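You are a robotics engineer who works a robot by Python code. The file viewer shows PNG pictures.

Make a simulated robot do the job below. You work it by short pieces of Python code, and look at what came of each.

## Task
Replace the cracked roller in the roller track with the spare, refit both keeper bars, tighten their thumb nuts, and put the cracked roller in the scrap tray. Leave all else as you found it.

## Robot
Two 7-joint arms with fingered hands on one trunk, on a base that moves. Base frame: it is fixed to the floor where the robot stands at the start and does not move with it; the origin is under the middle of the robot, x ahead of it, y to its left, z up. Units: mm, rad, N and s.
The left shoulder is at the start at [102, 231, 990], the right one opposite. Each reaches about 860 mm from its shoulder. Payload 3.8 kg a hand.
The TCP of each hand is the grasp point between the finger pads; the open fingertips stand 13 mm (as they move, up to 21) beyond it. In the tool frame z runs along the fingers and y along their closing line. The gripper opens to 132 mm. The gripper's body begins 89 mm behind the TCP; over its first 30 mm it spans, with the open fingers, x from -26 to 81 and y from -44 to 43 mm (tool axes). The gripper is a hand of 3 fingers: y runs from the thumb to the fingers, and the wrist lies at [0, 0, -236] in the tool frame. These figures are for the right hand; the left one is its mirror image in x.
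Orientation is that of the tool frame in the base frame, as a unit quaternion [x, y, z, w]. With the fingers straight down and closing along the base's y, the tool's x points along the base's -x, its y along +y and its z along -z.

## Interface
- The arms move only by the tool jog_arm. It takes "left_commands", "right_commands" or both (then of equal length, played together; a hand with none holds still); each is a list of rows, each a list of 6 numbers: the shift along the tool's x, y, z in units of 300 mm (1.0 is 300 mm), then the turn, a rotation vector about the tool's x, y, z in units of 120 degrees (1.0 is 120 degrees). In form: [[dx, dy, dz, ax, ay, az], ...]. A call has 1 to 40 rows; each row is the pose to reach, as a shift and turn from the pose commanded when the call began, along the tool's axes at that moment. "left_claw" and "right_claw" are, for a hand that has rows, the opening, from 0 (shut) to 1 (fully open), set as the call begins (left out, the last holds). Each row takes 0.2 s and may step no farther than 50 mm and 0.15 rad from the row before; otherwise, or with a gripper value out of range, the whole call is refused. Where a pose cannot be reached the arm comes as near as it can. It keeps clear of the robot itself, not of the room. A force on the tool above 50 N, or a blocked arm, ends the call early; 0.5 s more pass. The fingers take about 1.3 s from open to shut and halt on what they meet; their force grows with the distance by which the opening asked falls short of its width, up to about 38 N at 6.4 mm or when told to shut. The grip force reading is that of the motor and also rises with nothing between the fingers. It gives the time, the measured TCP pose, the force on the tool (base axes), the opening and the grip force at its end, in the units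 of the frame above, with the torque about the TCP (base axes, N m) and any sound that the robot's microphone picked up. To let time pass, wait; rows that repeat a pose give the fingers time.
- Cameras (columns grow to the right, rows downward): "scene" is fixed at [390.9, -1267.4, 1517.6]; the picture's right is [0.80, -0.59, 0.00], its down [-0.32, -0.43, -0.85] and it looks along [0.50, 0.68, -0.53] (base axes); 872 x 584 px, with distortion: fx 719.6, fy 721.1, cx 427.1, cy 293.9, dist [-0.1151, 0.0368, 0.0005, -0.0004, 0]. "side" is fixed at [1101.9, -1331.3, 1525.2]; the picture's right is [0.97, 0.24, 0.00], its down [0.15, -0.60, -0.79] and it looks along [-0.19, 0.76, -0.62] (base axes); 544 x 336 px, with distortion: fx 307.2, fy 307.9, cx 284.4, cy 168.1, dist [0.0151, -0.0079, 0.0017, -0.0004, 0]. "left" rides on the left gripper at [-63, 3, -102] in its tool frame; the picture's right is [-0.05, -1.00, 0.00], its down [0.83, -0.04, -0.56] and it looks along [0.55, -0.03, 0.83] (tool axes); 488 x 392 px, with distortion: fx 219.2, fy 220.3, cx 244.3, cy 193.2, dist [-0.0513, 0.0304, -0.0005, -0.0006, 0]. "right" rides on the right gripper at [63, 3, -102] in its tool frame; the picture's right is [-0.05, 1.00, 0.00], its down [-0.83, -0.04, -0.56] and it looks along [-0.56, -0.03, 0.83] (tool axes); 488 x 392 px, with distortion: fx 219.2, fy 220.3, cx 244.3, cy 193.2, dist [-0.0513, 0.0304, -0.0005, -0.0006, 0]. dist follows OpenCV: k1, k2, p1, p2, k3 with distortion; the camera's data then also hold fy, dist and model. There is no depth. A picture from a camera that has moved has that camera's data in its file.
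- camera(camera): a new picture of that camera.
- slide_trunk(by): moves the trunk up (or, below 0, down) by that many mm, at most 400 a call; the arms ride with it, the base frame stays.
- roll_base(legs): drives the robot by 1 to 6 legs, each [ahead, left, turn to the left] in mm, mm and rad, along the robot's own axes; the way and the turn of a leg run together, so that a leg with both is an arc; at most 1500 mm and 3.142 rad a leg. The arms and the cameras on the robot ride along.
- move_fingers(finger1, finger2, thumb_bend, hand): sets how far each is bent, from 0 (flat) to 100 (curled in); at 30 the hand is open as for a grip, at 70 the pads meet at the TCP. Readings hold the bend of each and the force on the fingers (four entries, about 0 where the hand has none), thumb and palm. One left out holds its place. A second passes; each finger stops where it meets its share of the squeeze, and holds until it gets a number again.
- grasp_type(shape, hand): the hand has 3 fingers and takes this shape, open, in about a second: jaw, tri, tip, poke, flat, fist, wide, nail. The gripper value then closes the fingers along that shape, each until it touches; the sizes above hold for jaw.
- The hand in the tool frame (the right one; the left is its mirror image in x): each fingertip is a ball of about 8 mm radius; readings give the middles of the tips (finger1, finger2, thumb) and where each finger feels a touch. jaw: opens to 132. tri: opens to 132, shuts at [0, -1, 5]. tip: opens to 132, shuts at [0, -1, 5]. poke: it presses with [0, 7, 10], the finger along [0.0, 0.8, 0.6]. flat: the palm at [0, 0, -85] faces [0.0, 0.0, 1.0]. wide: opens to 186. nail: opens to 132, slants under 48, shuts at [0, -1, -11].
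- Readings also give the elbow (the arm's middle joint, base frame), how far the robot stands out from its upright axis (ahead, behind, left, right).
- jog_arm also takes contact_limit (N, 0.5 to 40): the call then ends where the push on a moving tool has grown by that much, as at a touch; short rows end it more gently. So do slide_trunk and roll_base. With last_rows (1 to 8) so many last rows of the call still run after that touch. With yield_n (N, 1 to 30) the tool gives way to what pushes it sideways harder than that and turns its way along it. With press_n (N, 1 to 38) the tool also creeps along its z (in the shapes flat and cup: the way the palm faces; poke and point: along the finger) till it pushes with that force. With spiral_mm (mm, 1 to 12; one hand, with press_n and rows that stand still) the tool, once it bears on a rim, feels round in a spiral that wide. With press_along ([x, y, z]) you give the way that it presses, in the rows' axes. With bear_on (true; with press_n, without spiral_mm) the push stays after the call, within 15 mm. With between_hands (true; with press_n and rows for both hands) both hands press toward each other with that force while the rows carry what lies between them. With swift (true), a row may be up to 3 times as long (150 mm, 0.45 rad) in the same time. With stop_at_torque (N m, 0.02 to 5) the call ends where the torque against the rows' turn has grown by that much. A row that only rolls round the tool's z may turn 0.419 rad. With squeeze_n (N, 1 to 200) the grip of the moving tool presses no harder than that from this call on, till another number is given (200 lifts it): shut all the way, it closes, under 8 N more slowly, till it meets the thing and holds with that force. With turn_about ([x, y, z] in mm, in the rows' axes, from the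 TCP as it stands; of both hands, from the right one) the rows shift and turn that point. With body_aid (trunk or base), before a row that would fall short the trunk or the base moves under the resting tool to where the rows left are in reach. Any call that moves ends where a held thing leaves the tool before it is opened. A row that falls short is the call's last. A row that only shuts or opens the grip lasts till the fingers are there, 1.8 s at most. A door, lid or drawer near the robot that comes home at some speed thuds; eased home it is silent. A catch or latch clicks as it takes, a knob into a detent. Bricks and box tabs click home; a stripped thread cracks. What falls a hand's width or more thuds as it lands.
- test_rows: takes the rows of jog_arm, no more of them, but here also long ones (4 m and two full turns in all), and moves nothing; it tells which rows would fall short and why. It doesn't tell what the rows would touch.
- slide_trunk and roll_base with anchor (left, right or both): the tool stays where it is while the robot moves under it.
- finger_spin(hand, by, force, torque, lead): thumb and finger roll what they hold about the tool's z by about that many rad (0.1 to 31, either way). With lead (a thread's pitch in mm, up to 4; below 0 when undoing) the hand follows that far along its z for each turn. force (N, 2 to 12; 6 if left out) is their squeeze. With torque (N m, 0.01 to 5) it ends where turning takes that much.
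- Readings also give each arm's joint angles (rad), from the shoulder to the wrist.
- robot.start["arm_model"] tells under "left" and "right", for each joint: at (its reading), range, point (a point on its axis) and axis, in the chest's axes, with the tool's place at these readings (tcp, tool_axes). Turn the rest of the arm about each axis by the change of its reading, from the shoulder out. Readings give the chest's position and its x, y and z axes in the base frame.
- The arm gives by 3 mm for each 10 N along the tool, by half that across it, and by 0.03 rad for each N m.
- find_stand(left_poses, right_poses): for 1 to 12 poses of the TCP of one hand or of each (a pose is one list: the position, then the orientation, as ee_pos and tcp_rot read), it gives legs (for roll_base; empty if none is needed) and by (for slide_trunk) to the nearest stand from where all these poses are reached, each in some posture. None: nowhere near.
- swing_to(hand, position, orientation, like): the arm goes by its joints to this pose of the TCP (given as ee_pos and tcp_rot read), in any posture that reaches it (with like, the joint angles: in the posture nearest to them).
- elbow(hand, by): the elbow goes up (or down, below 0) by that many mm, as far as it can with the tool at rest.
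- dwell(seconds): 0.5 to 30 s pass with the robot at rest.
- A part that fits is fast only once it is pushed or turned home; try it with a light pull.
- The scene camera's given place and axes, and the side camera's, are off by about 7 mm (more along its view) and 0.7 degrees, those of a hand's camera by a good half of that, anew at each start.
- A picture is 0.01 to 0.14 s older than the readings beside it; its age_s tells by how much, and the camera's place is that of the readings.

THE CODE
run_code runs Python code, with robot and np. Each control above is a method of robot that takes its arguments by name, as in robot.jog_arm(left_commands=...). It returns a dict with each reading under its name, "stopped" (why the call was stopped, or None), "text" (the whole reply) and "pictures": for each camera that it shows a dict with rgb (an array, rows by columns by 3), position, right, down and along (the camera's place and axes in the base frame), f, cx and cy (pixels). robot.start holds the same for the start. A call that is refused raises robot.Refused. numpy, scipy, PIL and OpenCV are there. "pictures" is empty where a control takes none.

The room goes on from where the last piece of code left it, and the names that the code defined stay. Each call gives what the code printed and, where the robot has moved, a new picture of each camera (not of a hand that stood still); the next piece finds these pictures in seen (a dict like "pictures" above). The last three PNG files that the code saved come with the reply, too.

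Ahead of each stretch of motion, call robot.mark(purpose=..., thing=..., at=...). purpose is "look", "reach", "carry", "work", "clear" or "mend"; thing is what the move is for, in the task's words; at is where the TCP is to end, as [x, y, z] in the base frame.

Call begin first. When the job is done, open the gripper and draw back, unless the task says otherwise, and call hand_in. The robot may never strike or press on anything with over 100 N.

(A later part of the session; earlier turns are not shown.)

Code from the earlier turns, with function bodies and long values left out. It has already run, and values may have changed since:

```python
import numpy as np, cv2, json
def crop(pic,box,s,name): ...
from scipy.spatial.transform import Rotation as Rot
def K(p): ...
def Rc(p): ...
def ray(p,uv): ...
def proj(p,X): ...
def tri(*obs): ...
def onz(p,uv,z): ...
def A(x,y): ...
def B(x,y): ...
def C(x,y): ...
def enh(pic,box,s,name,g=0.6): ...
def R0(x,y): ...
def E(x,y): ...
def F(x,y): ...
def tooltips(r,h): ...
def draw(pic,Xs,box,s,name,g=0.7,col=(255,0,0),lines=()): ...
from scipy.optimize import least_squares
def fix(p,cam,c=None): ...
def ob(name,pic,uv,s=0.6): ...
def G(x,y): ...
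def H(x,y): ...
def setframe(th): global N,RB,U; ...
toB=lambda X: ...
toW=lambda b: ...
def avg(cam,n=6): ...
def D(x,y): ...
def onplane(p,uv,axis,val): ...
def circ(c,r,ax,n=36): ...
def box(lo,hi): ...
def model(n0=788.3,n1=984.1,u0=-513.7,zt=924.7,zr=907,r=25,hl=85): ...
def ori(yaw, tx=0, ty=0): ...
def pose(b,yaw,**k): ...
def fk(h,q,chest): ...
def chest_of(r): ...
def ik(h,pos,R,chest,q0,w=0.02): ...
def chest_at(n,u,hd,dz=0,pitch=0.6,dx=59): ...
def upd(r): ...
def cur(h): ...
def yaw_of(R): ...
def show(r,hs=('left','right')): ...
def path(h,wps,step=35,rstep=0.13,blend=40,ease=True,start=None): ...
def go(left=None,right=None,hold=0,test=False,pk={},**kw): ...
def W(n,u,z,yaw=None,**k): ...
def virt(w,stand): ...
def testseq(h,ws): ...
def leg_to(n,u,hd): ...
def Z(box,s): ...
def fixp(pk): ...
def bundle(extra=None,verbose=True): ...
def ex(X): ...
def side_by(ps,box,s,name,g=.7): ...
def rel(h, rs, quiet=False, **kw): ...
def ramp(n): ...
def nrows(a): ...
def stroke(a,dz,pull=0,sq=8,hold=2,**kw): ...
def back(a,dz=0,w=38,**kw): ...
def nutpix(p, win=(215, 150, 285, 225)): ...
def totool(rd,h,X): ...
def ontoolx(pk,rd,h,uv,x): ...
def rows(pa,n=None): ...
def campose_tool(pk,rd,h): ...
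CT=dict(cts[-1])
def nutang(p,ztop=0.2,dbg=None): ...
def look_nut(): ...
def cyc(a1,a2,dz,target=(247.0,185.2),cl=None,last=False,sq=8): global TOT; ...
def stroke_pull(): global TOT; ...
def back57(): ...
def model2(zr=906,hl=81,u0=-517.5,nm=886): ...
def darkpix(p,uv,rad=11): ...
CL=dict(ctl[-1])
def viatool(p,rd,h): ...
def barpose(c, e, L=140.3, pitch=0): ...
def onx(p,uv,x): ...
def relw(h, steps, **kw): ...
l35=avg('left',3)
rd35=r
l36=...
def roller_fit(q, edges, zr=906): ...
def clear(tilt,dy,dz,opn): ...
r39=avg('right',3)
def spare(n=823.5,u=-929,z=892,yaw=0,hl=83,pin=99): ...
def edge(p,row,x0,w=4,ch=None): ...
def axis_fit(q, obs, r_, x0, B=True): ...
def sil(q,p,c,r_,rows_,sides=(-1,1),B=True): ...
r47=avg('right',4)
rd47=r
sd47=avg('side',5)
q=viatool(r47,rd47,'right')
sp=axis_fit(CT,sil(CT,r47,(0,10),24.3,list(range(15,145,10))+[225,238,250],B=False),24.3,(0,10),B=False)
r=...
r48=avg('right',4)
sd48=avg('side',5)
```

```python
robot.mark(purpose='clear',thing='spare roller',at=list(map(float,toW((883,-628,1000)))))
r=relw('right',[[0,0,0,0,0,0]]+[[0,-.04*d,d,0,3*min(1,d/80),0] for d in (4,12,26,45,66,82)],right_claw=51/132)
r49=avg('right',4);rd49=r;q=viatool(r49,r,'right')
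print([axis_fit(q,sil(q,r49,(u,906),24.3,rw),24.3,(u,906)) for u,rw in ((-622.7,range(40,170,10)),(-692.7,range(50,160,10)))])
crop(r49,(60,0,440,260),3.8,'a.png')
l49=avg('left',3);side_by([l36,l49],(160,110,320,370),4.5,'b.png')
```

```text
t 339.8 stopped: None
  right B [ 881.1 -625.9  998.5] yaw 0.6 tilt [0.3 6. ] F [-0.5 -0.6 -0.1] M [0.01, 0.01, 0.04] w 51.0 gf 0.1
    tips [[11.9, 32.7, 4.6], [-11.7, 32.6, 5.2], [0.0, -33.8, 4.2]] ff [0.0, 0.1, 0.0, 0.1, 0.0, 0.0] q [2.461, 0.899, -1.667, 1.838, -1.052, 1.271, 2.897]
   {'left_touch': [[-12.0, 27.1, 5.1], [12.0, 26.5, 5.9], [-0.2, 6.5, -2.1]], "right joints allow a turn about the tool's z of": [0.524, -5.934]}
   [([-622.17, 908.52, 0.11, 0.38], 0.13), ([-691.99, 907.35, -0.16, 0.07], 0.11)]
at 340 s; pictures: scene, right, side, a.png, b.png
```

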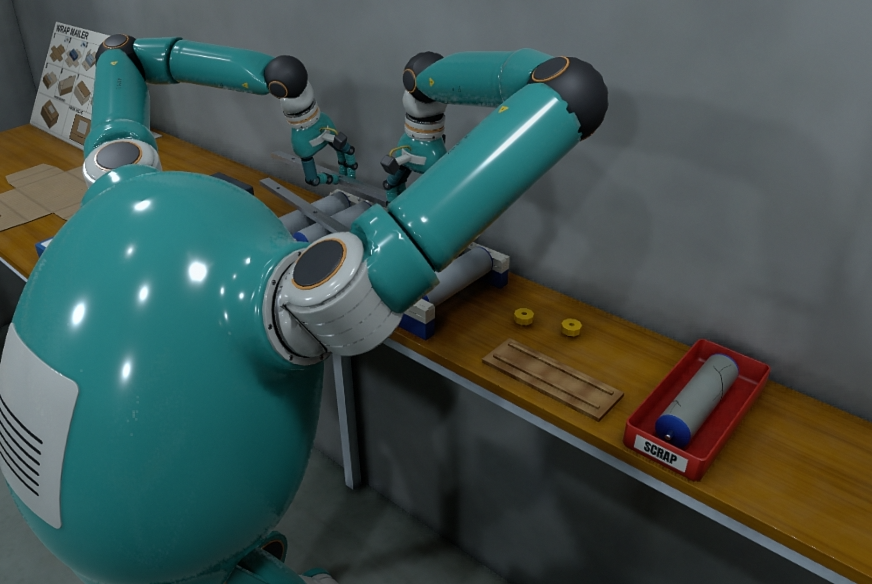

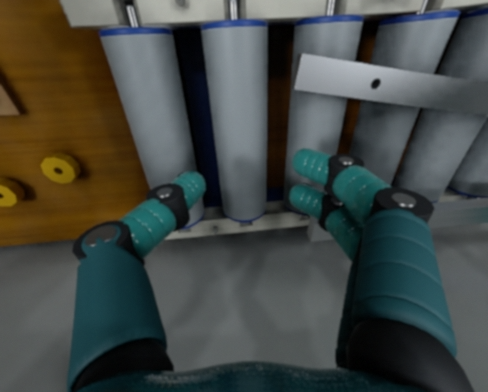

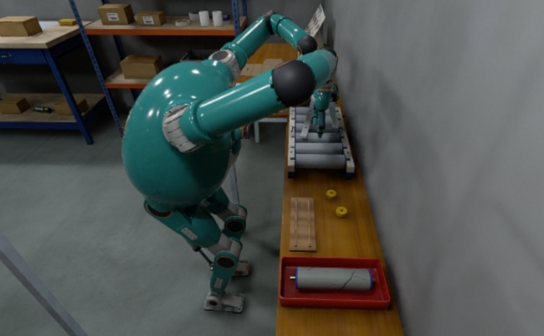

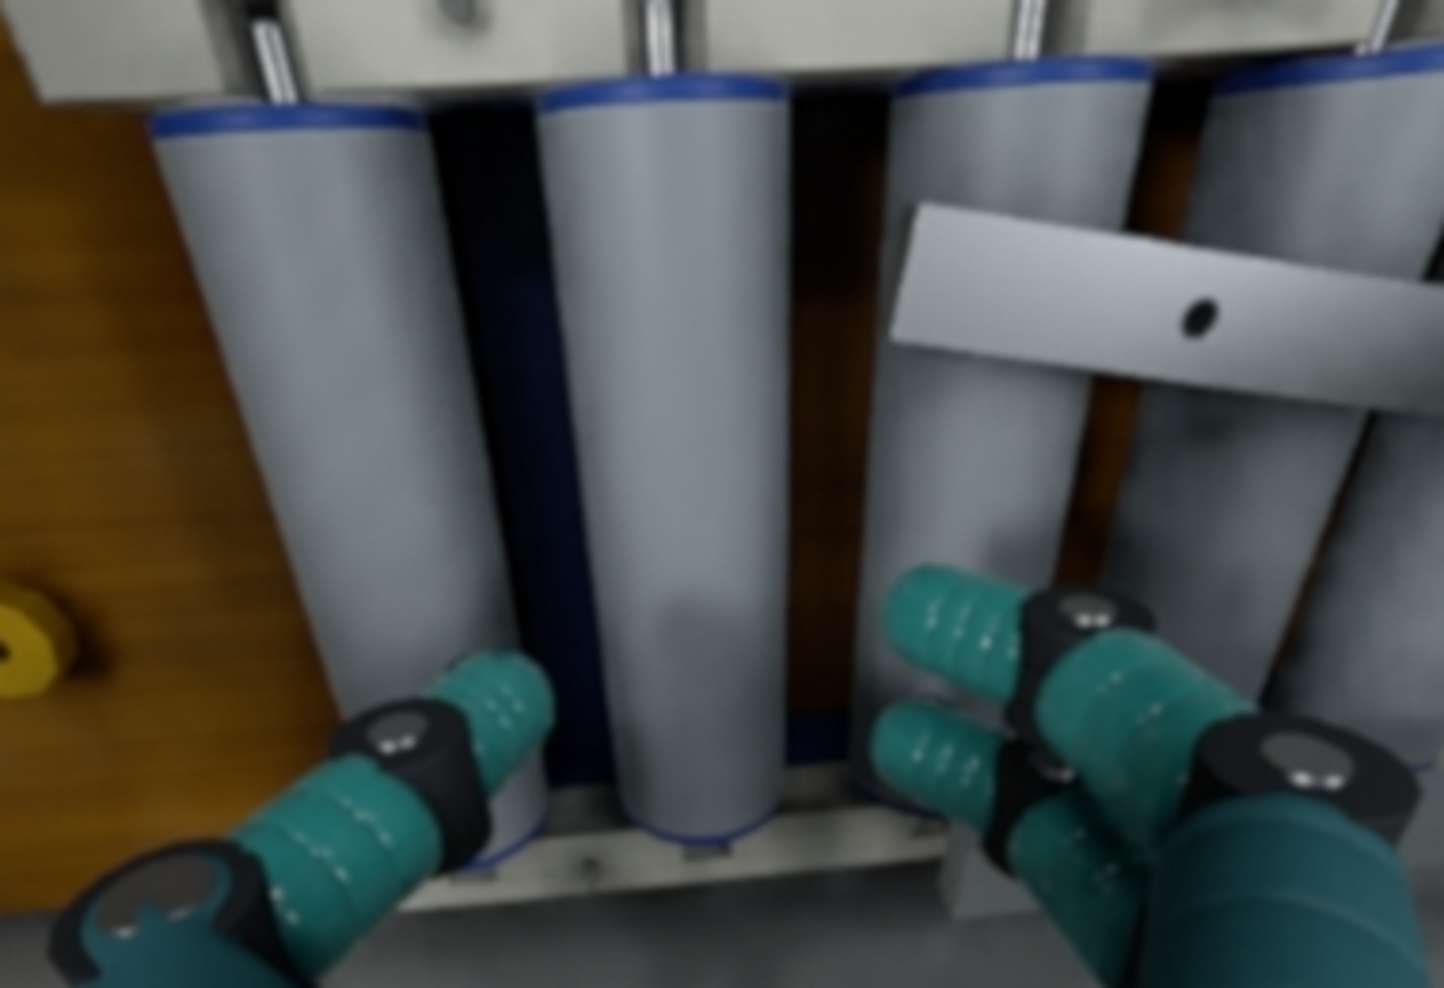

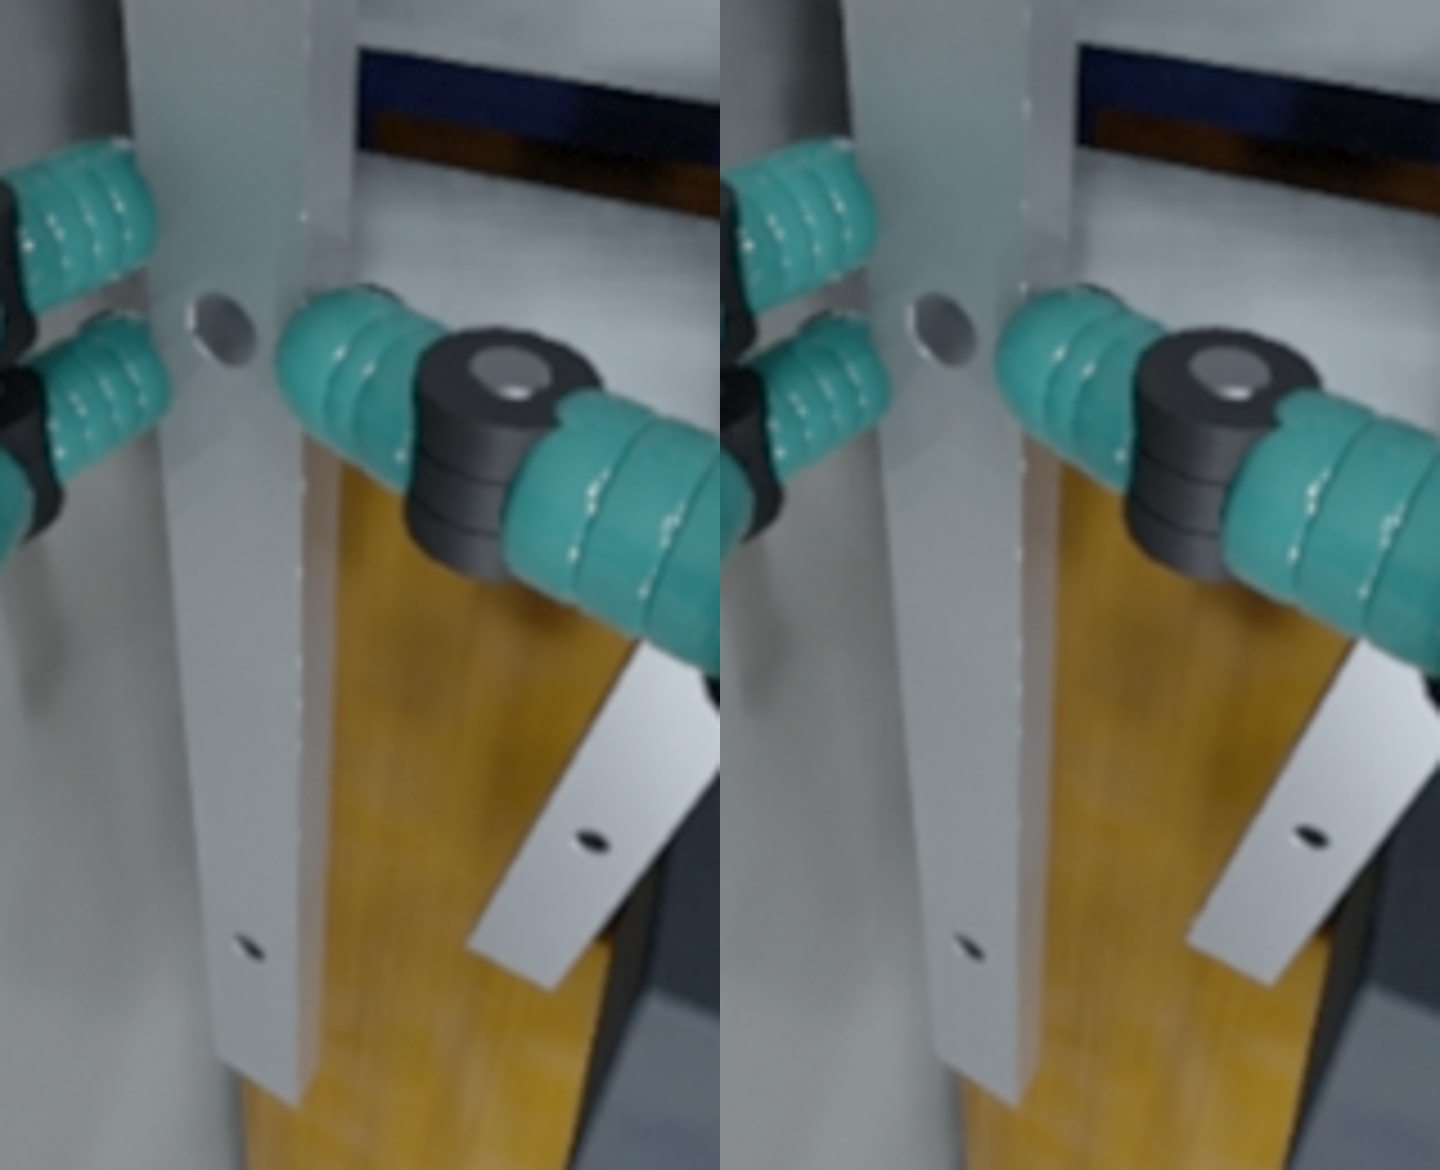

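```python
def bar_pnp(obs,edges,x0,hw=11):
    # bar frame: origin centre hole on the top face, x along, z down into the bar (like the tool)
    def f(x):
        R=Rot.from_rotvec(x[3:]);out=[]
        for X,uv,s in obs:out+=list((proj(CL,x[:3]+R.apply(X))[0]-uv)/s)
        for y,zz,uv,s in edges:
            o,d=ray(CL,uv);a=R.apply([1,0,0]);n_=np.cross(a,d);n_/=np.linalg.norm(n_);out.append((o-x[:3]-R.apply([0,y,zz]))@n_/(.5*s))
        return out
    s=least_squares(f,x0);return s.x[:3],Rot.from_rotvec(s.x[3:]),np.round(s.fun,1)
crop(l49,(170,0,260,130),8,'a.png');crop(l49,(190,290,250,365),14,'b.png')
z=Z((160,110),4.5)
obs=[((0,0,0),z(223,329),.4),((140.3,0,0),z(248,946),.4),((200,11,0),z(217,1054),.6),((200,-11,0),z(298,1106),.6),((200,-11,8),z(318,1062),1.)]
edges=[(11,0,z(126,2),.7),(11,0,z(166,520),.7),(-11,0,z(307,40),.7),(-11,0,z(302,570),.7),(-11,8,z(358,60),.7),(-11,8,z(336,600),.7)]
tb,Rb,e=bar_pnp(obs,edges,[0,18,-2,.45,0,0]);print(tb,np.degrees(Rb.as_rotvec()),e)
```

```text
[-2.4 16.6 -3.9] [28.3 -0.4  0.4] [ 0.6 -0.2  1.1  1.  -0.1 -1.4 -0.8 -0.6 -0.7  1.7  0.8 -0.5 -1.1 -0.4  1.2  1.4]
at 340 s; pictures: a.png, b.png
```

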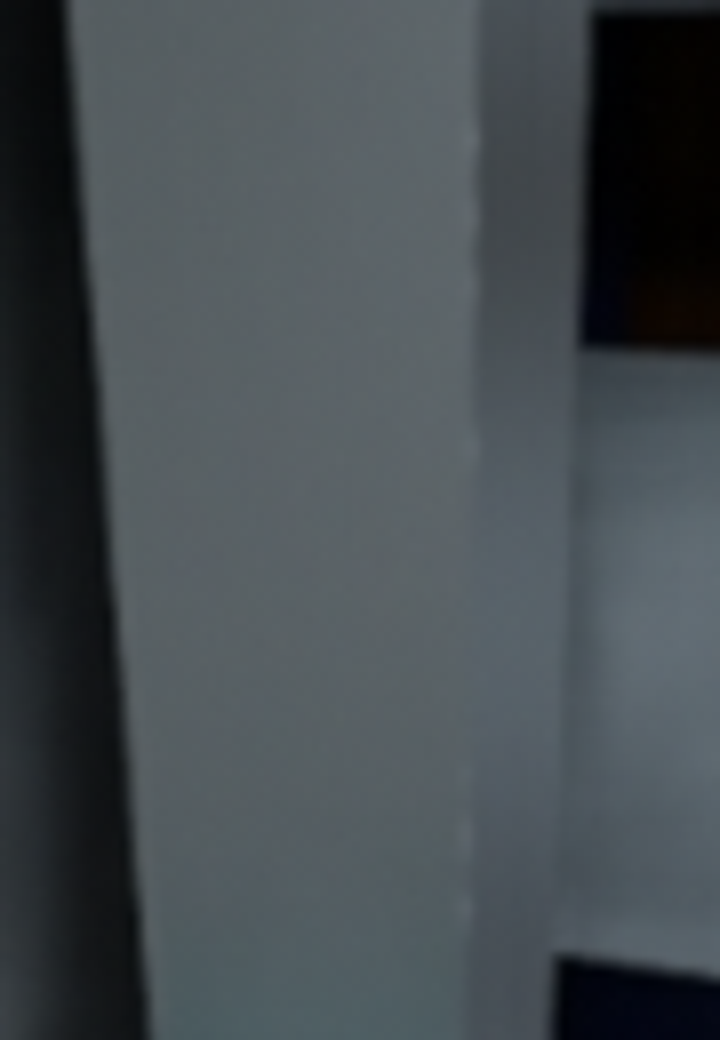

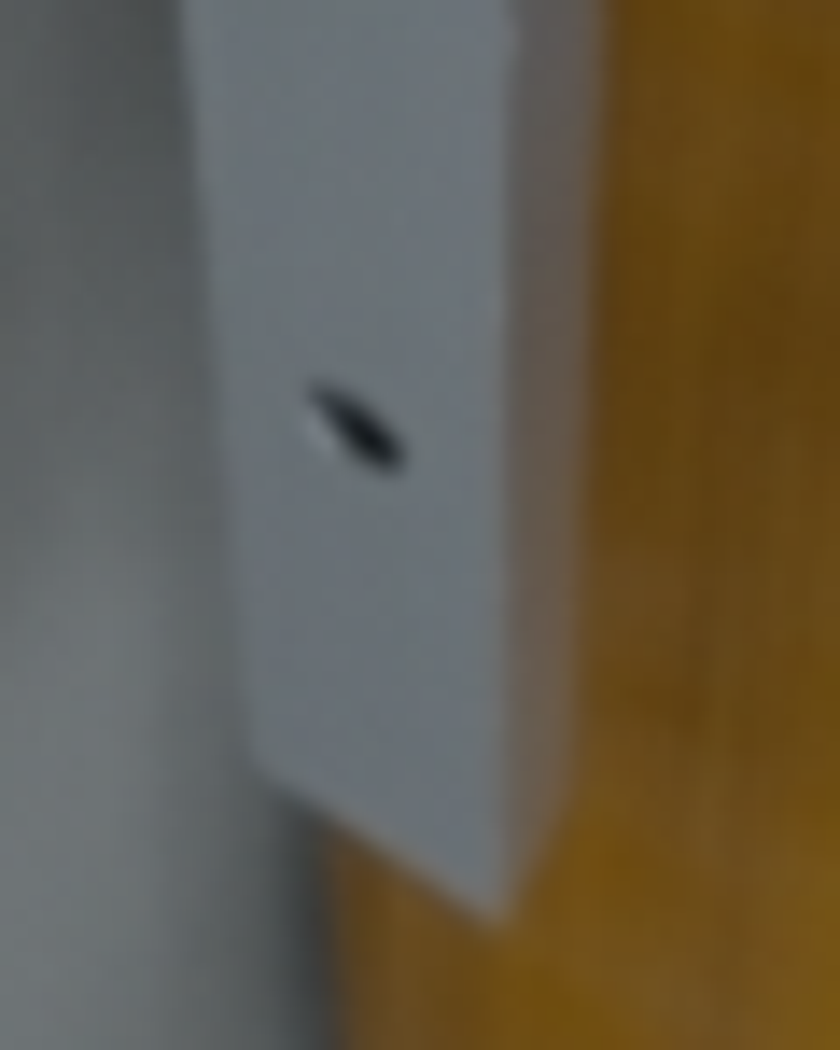

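```python
def bar_target(n,u,zt,yaw,roll=0,tb=tb,Rb=Rb):
    Rw=ori(yaw,ty=roll);Rt=Rw*Rb.inv();return (toW((n,u,zt))-Rt.apply(tb),Rt)
tg=bar_target(984,-517.4,957,-90,roll=3.3);print(toB(tg[0]),yaw_of(tg[1]))
robot.mark(purpose='carry',thing='far keeper bar',at=list(map(float,bar_target(984,-517.4,926.4,-90,roll=3.3)[0])))
wl=[bar_target(950,-400,984,-90,roll=5),bar_target(980,-505,978,-90,roll=3.3),tg]
wr=[W(884,-680,1030,5,tx=3),W(890,-828,1030,15)]
r=go(left=wl,right=wr,test=True,pk=dict(step=18,blend=25))
if 'short' not in r['text']:
    r=go(left=wl,right=wr,pk=dict(step=18,blend=25),right_claw=44/132)
    l50=avg('left',4);rd50=r;r50=avg('right',4);sd50=avg('side',4)
    q=viatool(l50,r,'left')
    draw(q,[toW((984,-517.5,zz)) for zz in (918.4,941.5)]+[toW((984,-377.4,zz)) for zz in (918.4,924)],(170,110,300,370),5,'a.png')
    crop(r50,(380,150,488,300),8,'b.png')
```

```text
[ 970.6 -515.   946.4] (np.float64(-89.53193357353997), array([24.2,  0.5]))
14 every row is in reach
left fingertips at the last pose, as now bent (base frame): [[1093.0, -300.0, 952.0], [1088.0, -276.0, 952.0], [1058.0, -296.0, 953.0]]
right fingertips at the last pose, as now bent (base frame): [[1023.0, -595.0, 1027.0], [1044.0, -584.0, 1026.0], [1064.0, -649.0, 1027.0]]
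t 343.1 stopped: None
  left B [ 970.4 -515.8  946.3] yaw -89.5 tilt [23.9  0.4] F [ 0.2 -0.6 -2.3] M [0.02, -0.0, 0.01] w 19.7 gf 23.0
    tips [[-12.0, 32.6, 8.9], [11.8, 31.6, 8.7], [0.6, 2.3, -6.5]] ff [11.5, 11.6, 0.0, 0.0, 23.0, 0.1] q [2.121, 1.054, -1.496, 2.037, -1.78, 1.368, -1.632]
  right B [ 891.4 -827.4 1032.4] yaw 14.9 tilt [-0.2  0.1] F [0.2 0.4 0.2] M [0.01, -0.01, -0.03] w 43.8 gf 0.0
    tips [[12.5, 30.5, 4.8], [-12.0, 30.2, 5.4], [0.0, -31.3, 3.7]] ff [0.1, 0.0, 0.0, 0.1, 0.1, 0.0] q [2.421, 1.381, -1.672, 1.939, -1.105, 1.541, 2.314]
   {'left_touch': [[-12.1, 27.0, 6.8], [11.6, 26.9, 6.1], [-0.1, 6.8, -1.9]], "left joints allow a turn about the tool's z of": [1.396, -4.712], "right joints allow a turn about the tool's z of": [0.698, -5.411]}
at 343 s; pictures: scene, right, left, side, a.png, b.png
```

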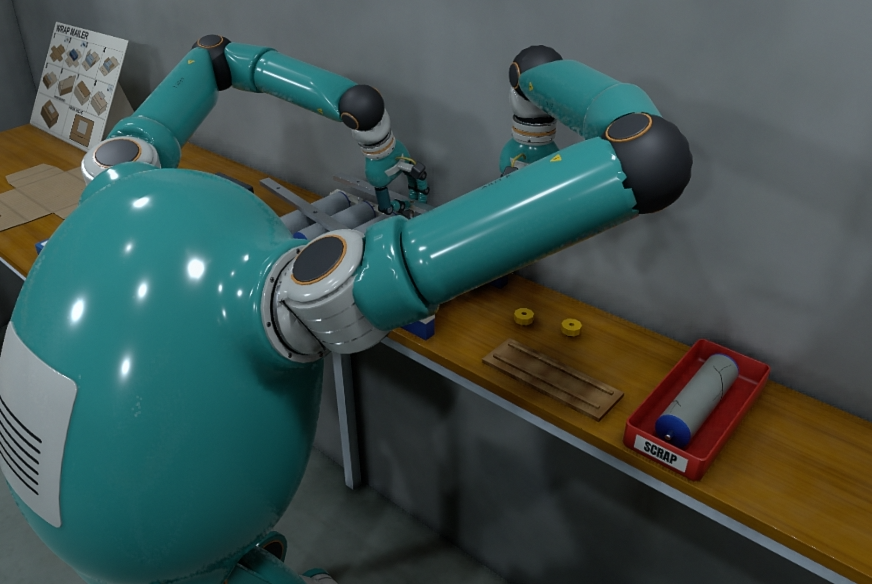

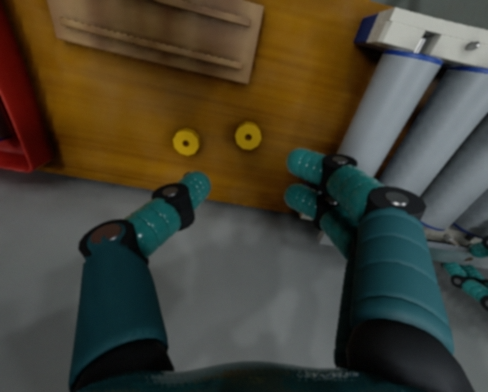

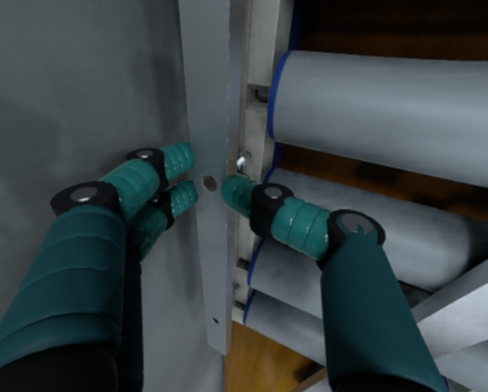

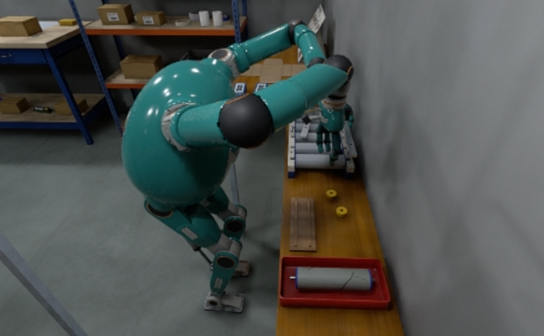

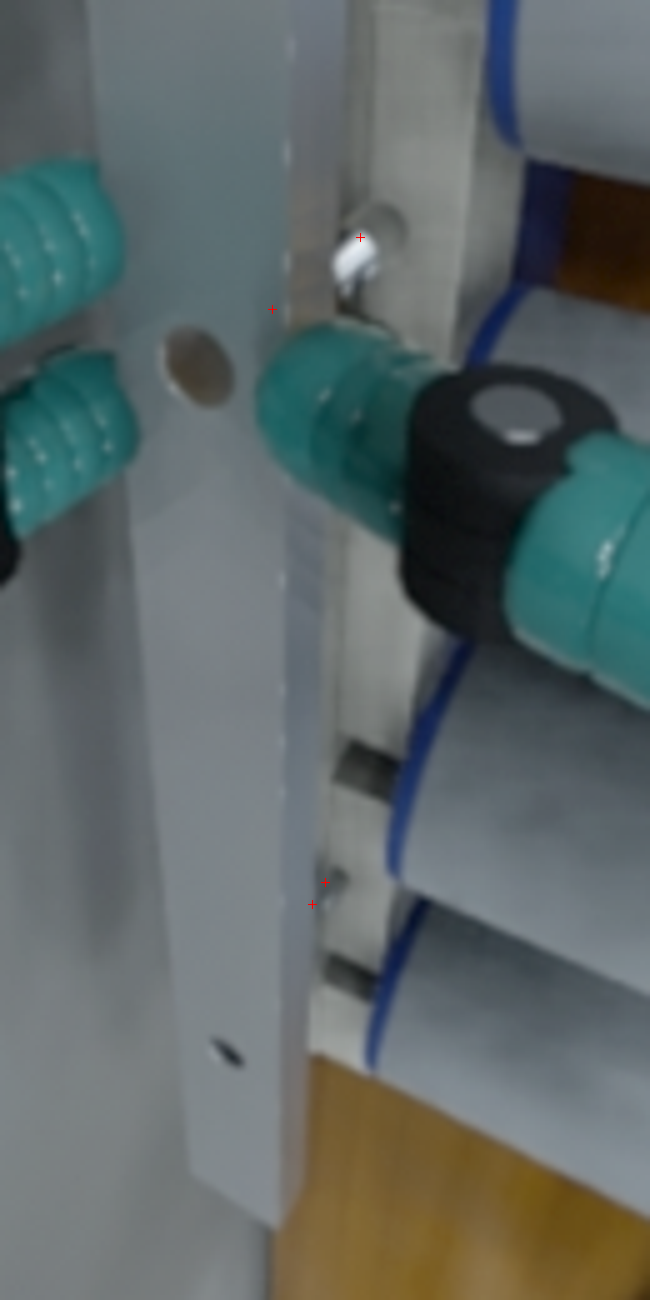

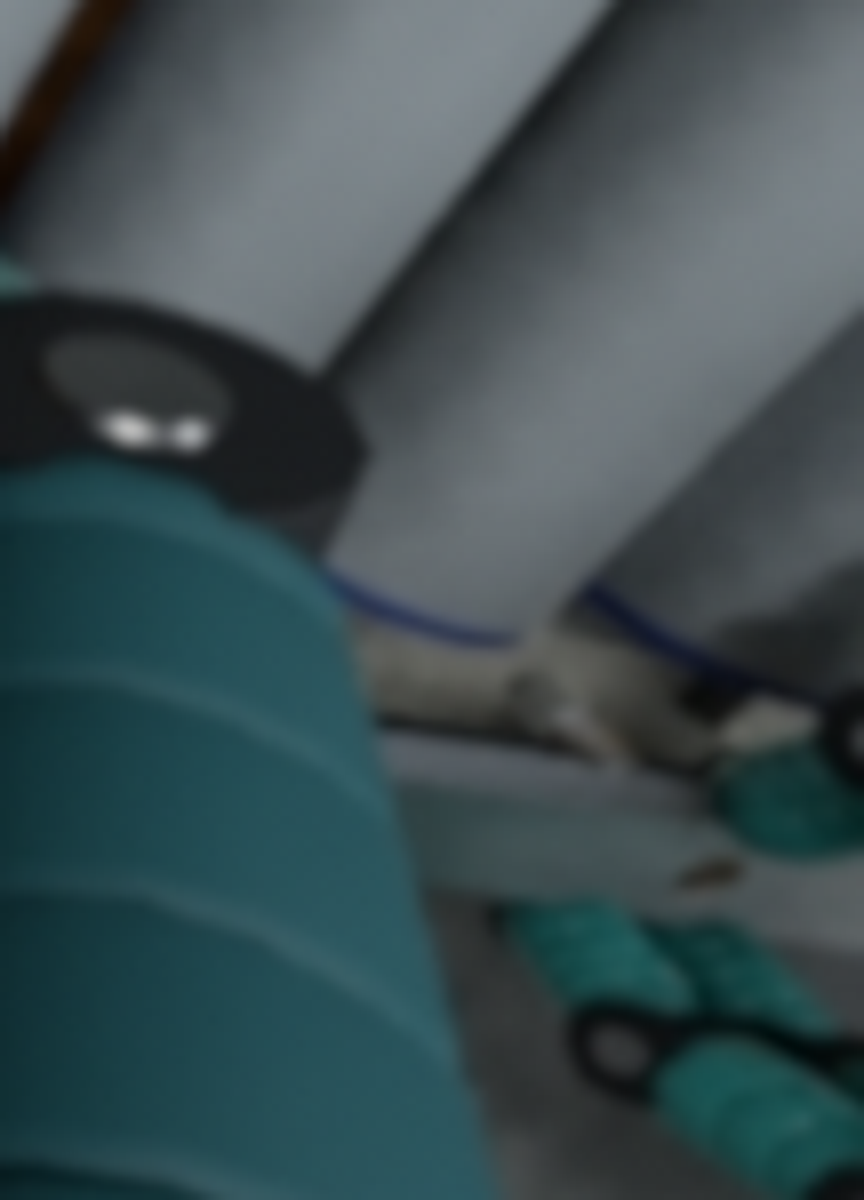

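```python
def offset_fit(p,rd,obs,h='left',prior=1.3):
    q=viatool(p,rd,h)
    def f(x):
        out=list(x[:3]/prior)+[x[3]/.25]
        for X,uv,s in obs:
            Xb=np.array(X,float);d=Xb-[984,-517.5,0];Xb=Xb+x[:3]+np.radians(x[3])*np.array([-d[1],d[0],0])
            out+=list((proj(q,toW(Xb))[0]-uv)/s)
        return out
    s=least_squares(f,np.zeros(4));return s.x,np.round(s.fun[4:],1)
z=Z((170,110),5)
o50=[((984,-517.5,918.4),z(378,229),.6),((984,-377.3,918.4),z(335,881),.6)]
print('now',offset_fit(l50,rd50,o50));p,R=cur('left');print('bar',toB(p+R.apply(tb)),toB(p+R.apply(tb+Rb.apply([140.3,0,0]))))
z=Z((160,110),4.5)
o35=[((984,-517.5,918.4),z(368,181),.6),((984,-377.3,918.4),z(341,755),.6)]
print('l35',offset_fit(l35,rd35,o35));R=Rot.from_quat(rd35['left_tcp_rot']);p=np.array(rd35['left_ee_pos']);print('bar',toB(p+R.apply(tb)),toB(p+R.apply(tb+Rb.apply([140.3,0,0]))))
side_by([l35,l50],(220,130,270,190),14,'a.png');side_by([l35,l50],(215,255,265,335),14,'b.png')
```

```text
now (array([-1.9, -1.1, -0.7,  0. ]), array([-0.6,  0.4,  0.1, -0.3]))
bar [ 983.9 -518.1  956.8] [ 983.8 -377.8  956.4]
l35 (array([-0.9, -1.2,  1. ,  0.1]), array([-0.2,  0.7,  0.1, -1. ]))
bar [ 984.2 -519.6  969.2] [ 985.  -379.3  967.9]
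at 343 s; pictures: a.png, b.png
```

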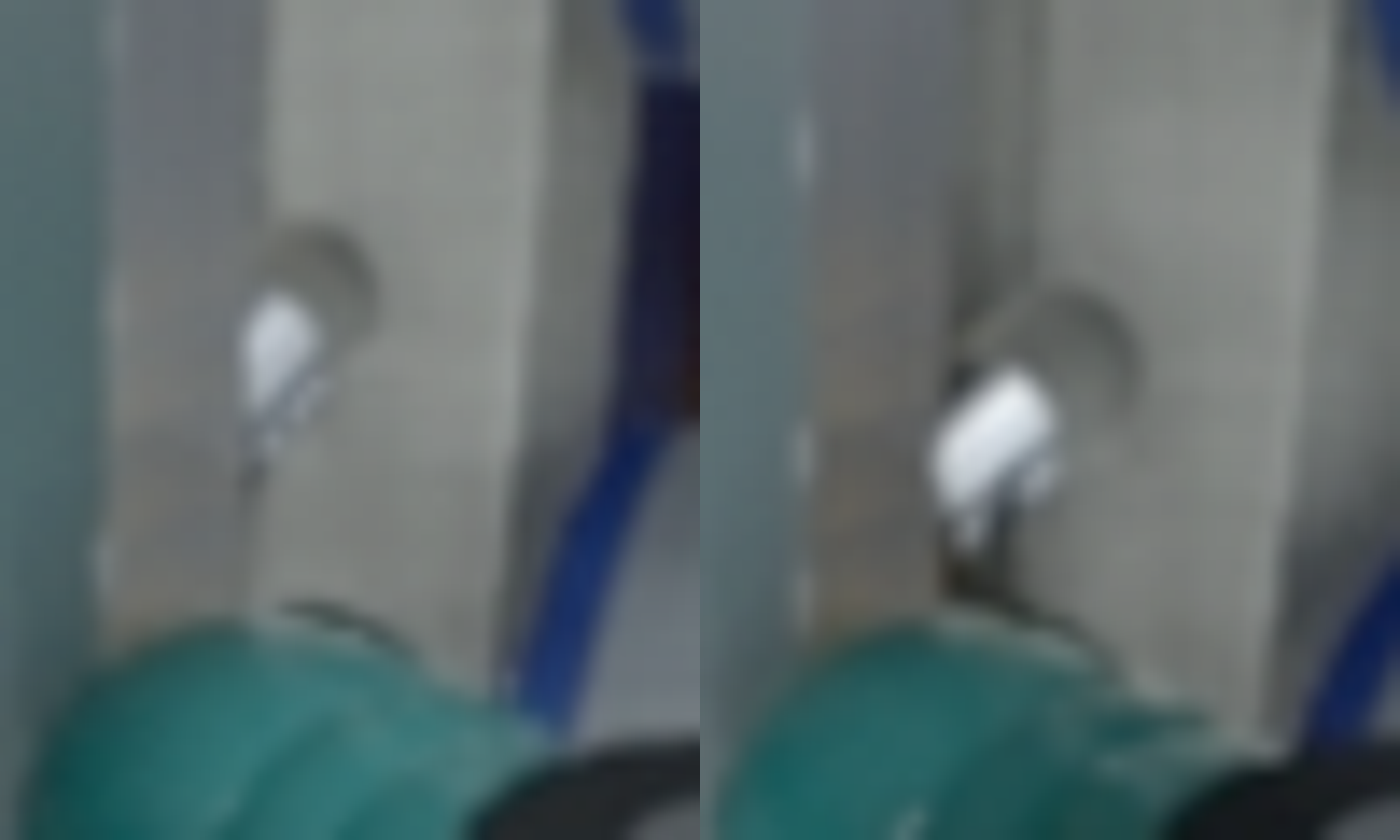

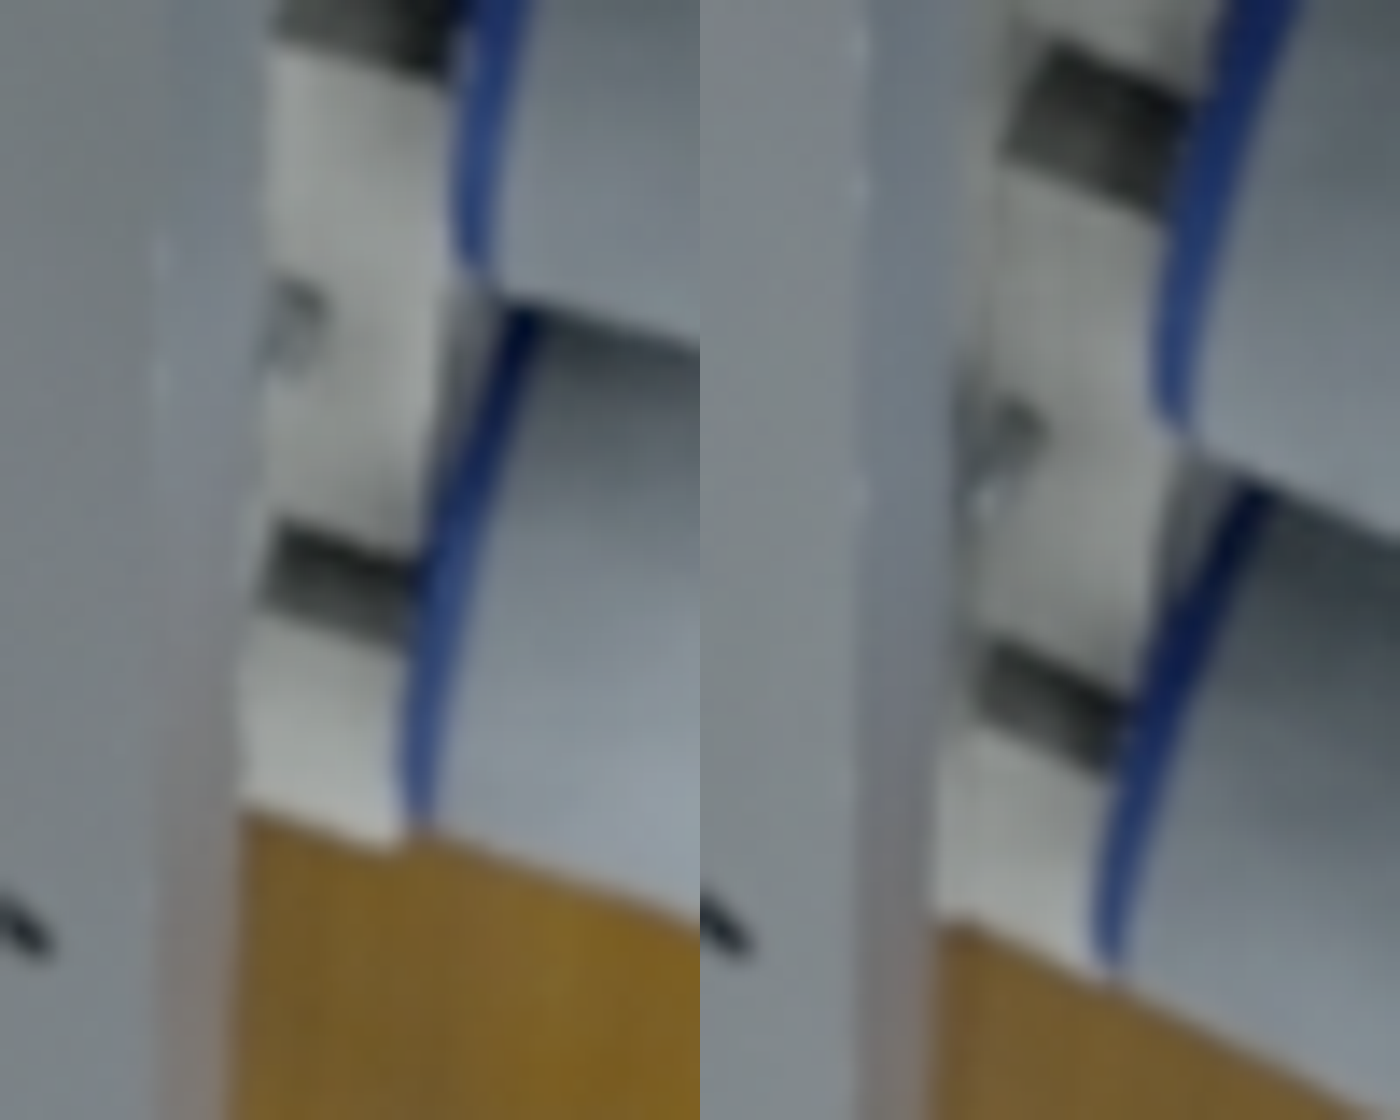

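```python
r=relw('left',[[-1.7,-.8,-2,0,0,0]]+[[-1.7,-.8,-d,0,0,0] for d in (4.5,6.5,8.5,11,14,17,20,22.5,24.5,26.5,28.5,30,31.5,33,34.5)],contact_limit=2.5)
l51=avg('left',4);rd51=r
p,R=cur('left');print('bar',toB(p+R.apply(tb)))
side_by([l50,l51],(160,110,320,370),4.5,'a.png')
```

```text
t 344.5 stopped: stopped in row 5 (left hand): the force on the tool changed by as much as was asked; the commanded pose now lies on the row's line, as far along as the tool got
  left B [ 968.2 -515.5  940.9] yaw -89.5 tilt [23.9  0.4] F [-0.  -0.5 -2.1] M [-0.02, 0.02, 0.03] w 20.0 gf 22.9
    tips [[-11.7, 32.9, 8.8], [12.1, 32.9, 9.9], [0.3, 3.6, -6.3]] ff [11.5, 11.4, 0.1, 0.1, 22.8, 0.0] q [2.11, 1.052, -1.499, 2.049, -1.794, 1.365, -1.618]
   {'left_touch': [[-11.5, 27.5, 6.3], [11.9, 27.7, 5.8], [0.4, 6.6, -2.7]], "left joints allow a turn about the tool's z of": [1.396, -4.712], 'stopped in row 5 (left hand)': "the force on the tool changed by as much as was asked; the commanded pose now lies on the row's line, as far along as the tool got"}
   bar [ 981.7 -517.8  951.4]
at 345 s; pictures: scene, left, side, a.png
```

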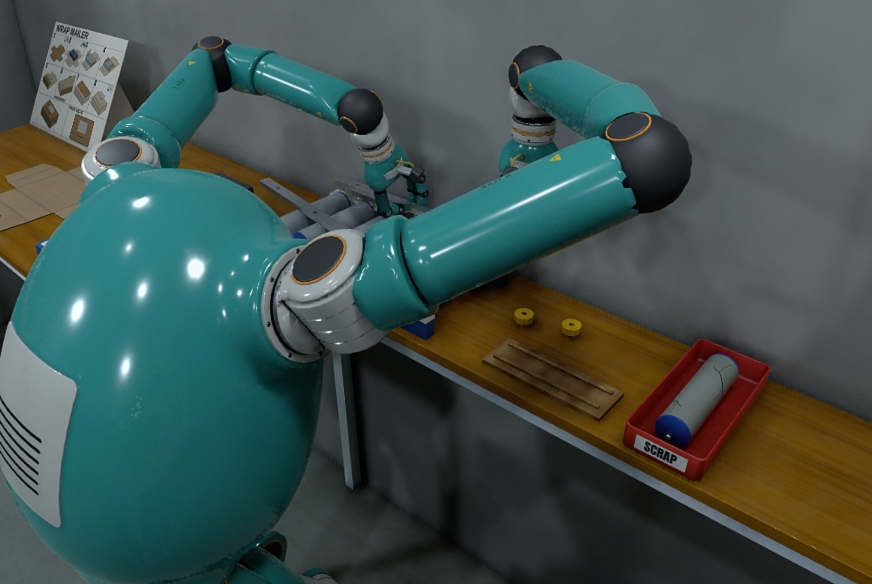

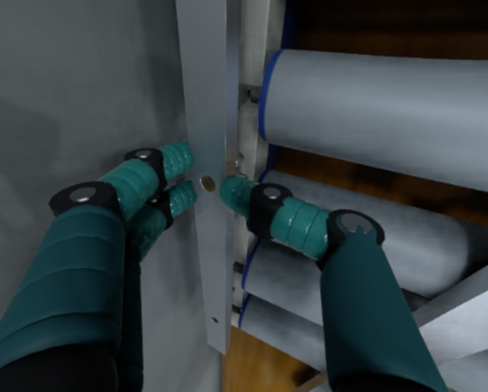

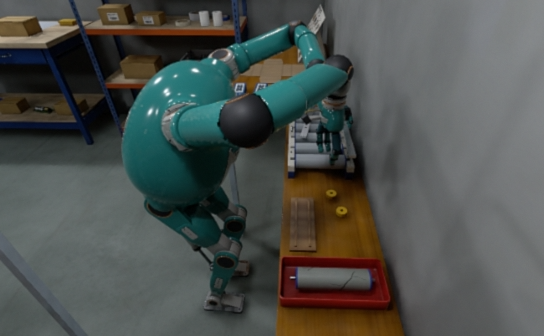

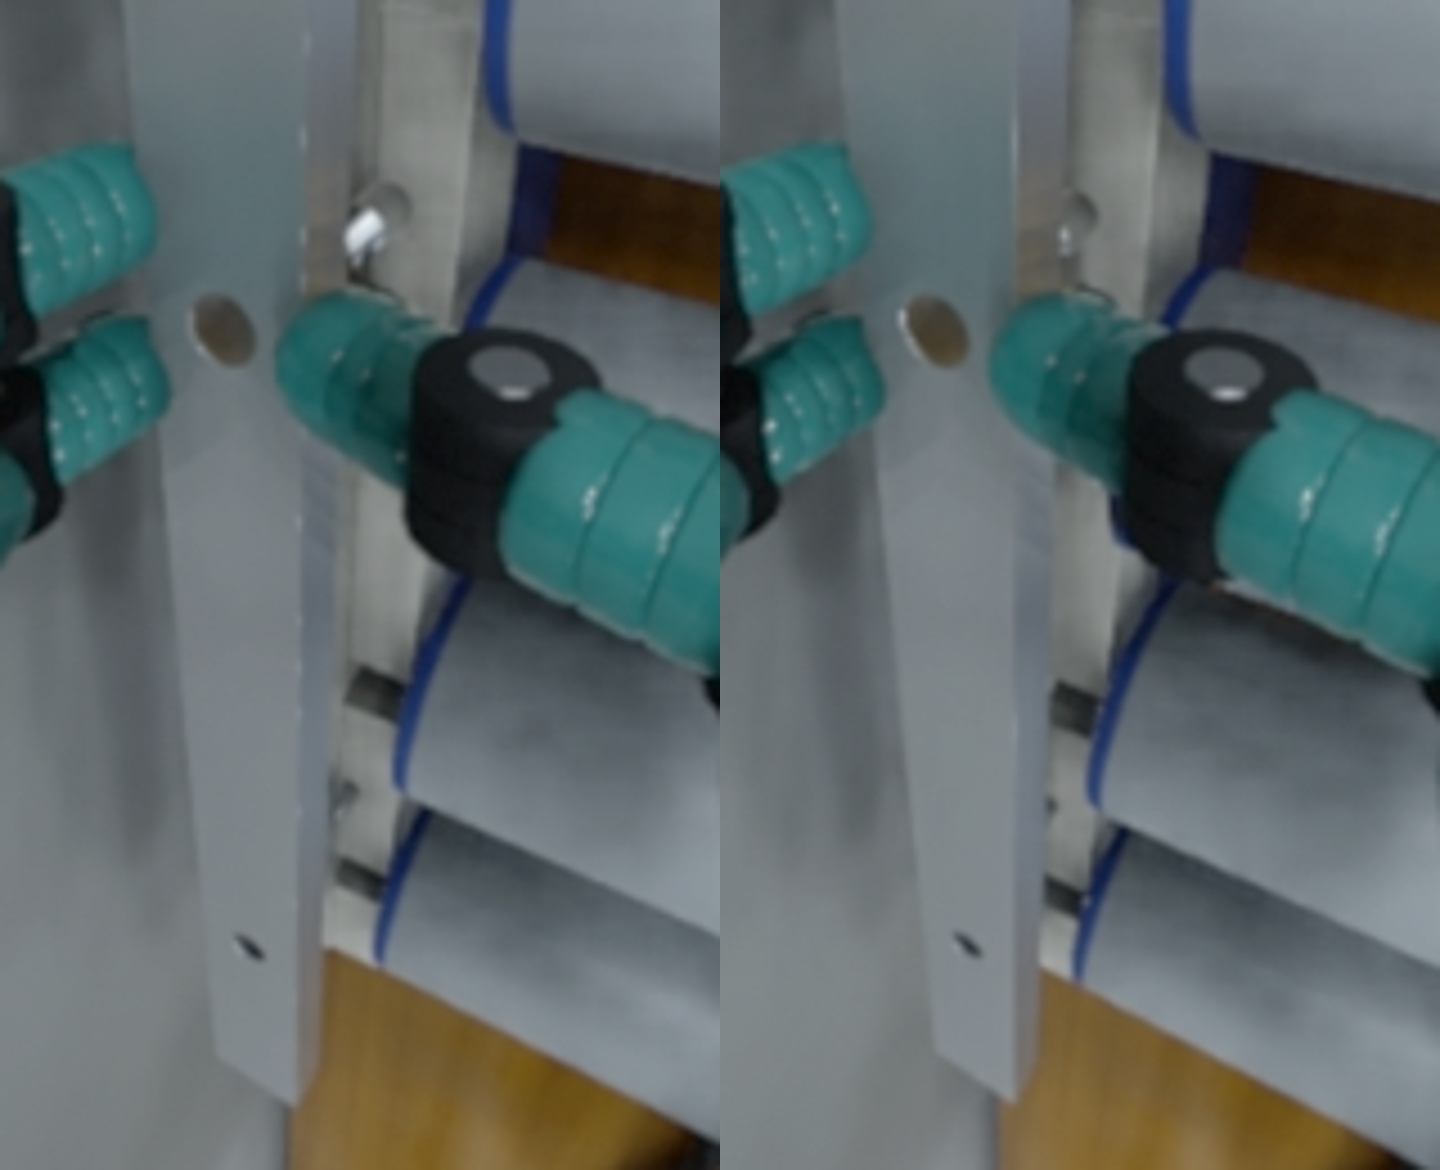

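```python
r51=avg('right',6);sc51=avg('scene',6);l51=avg('left',6)
side_by([l51],(185,135,275,210),14,'a.png')
side_by([r50,r51],(430,222,488,275),12,'b.png')
side_by([sc51],(370,185,440,235),18,'c.png',g=.6)
```

```text
at 345 s; pictures: a.png, b.png, c.png
```

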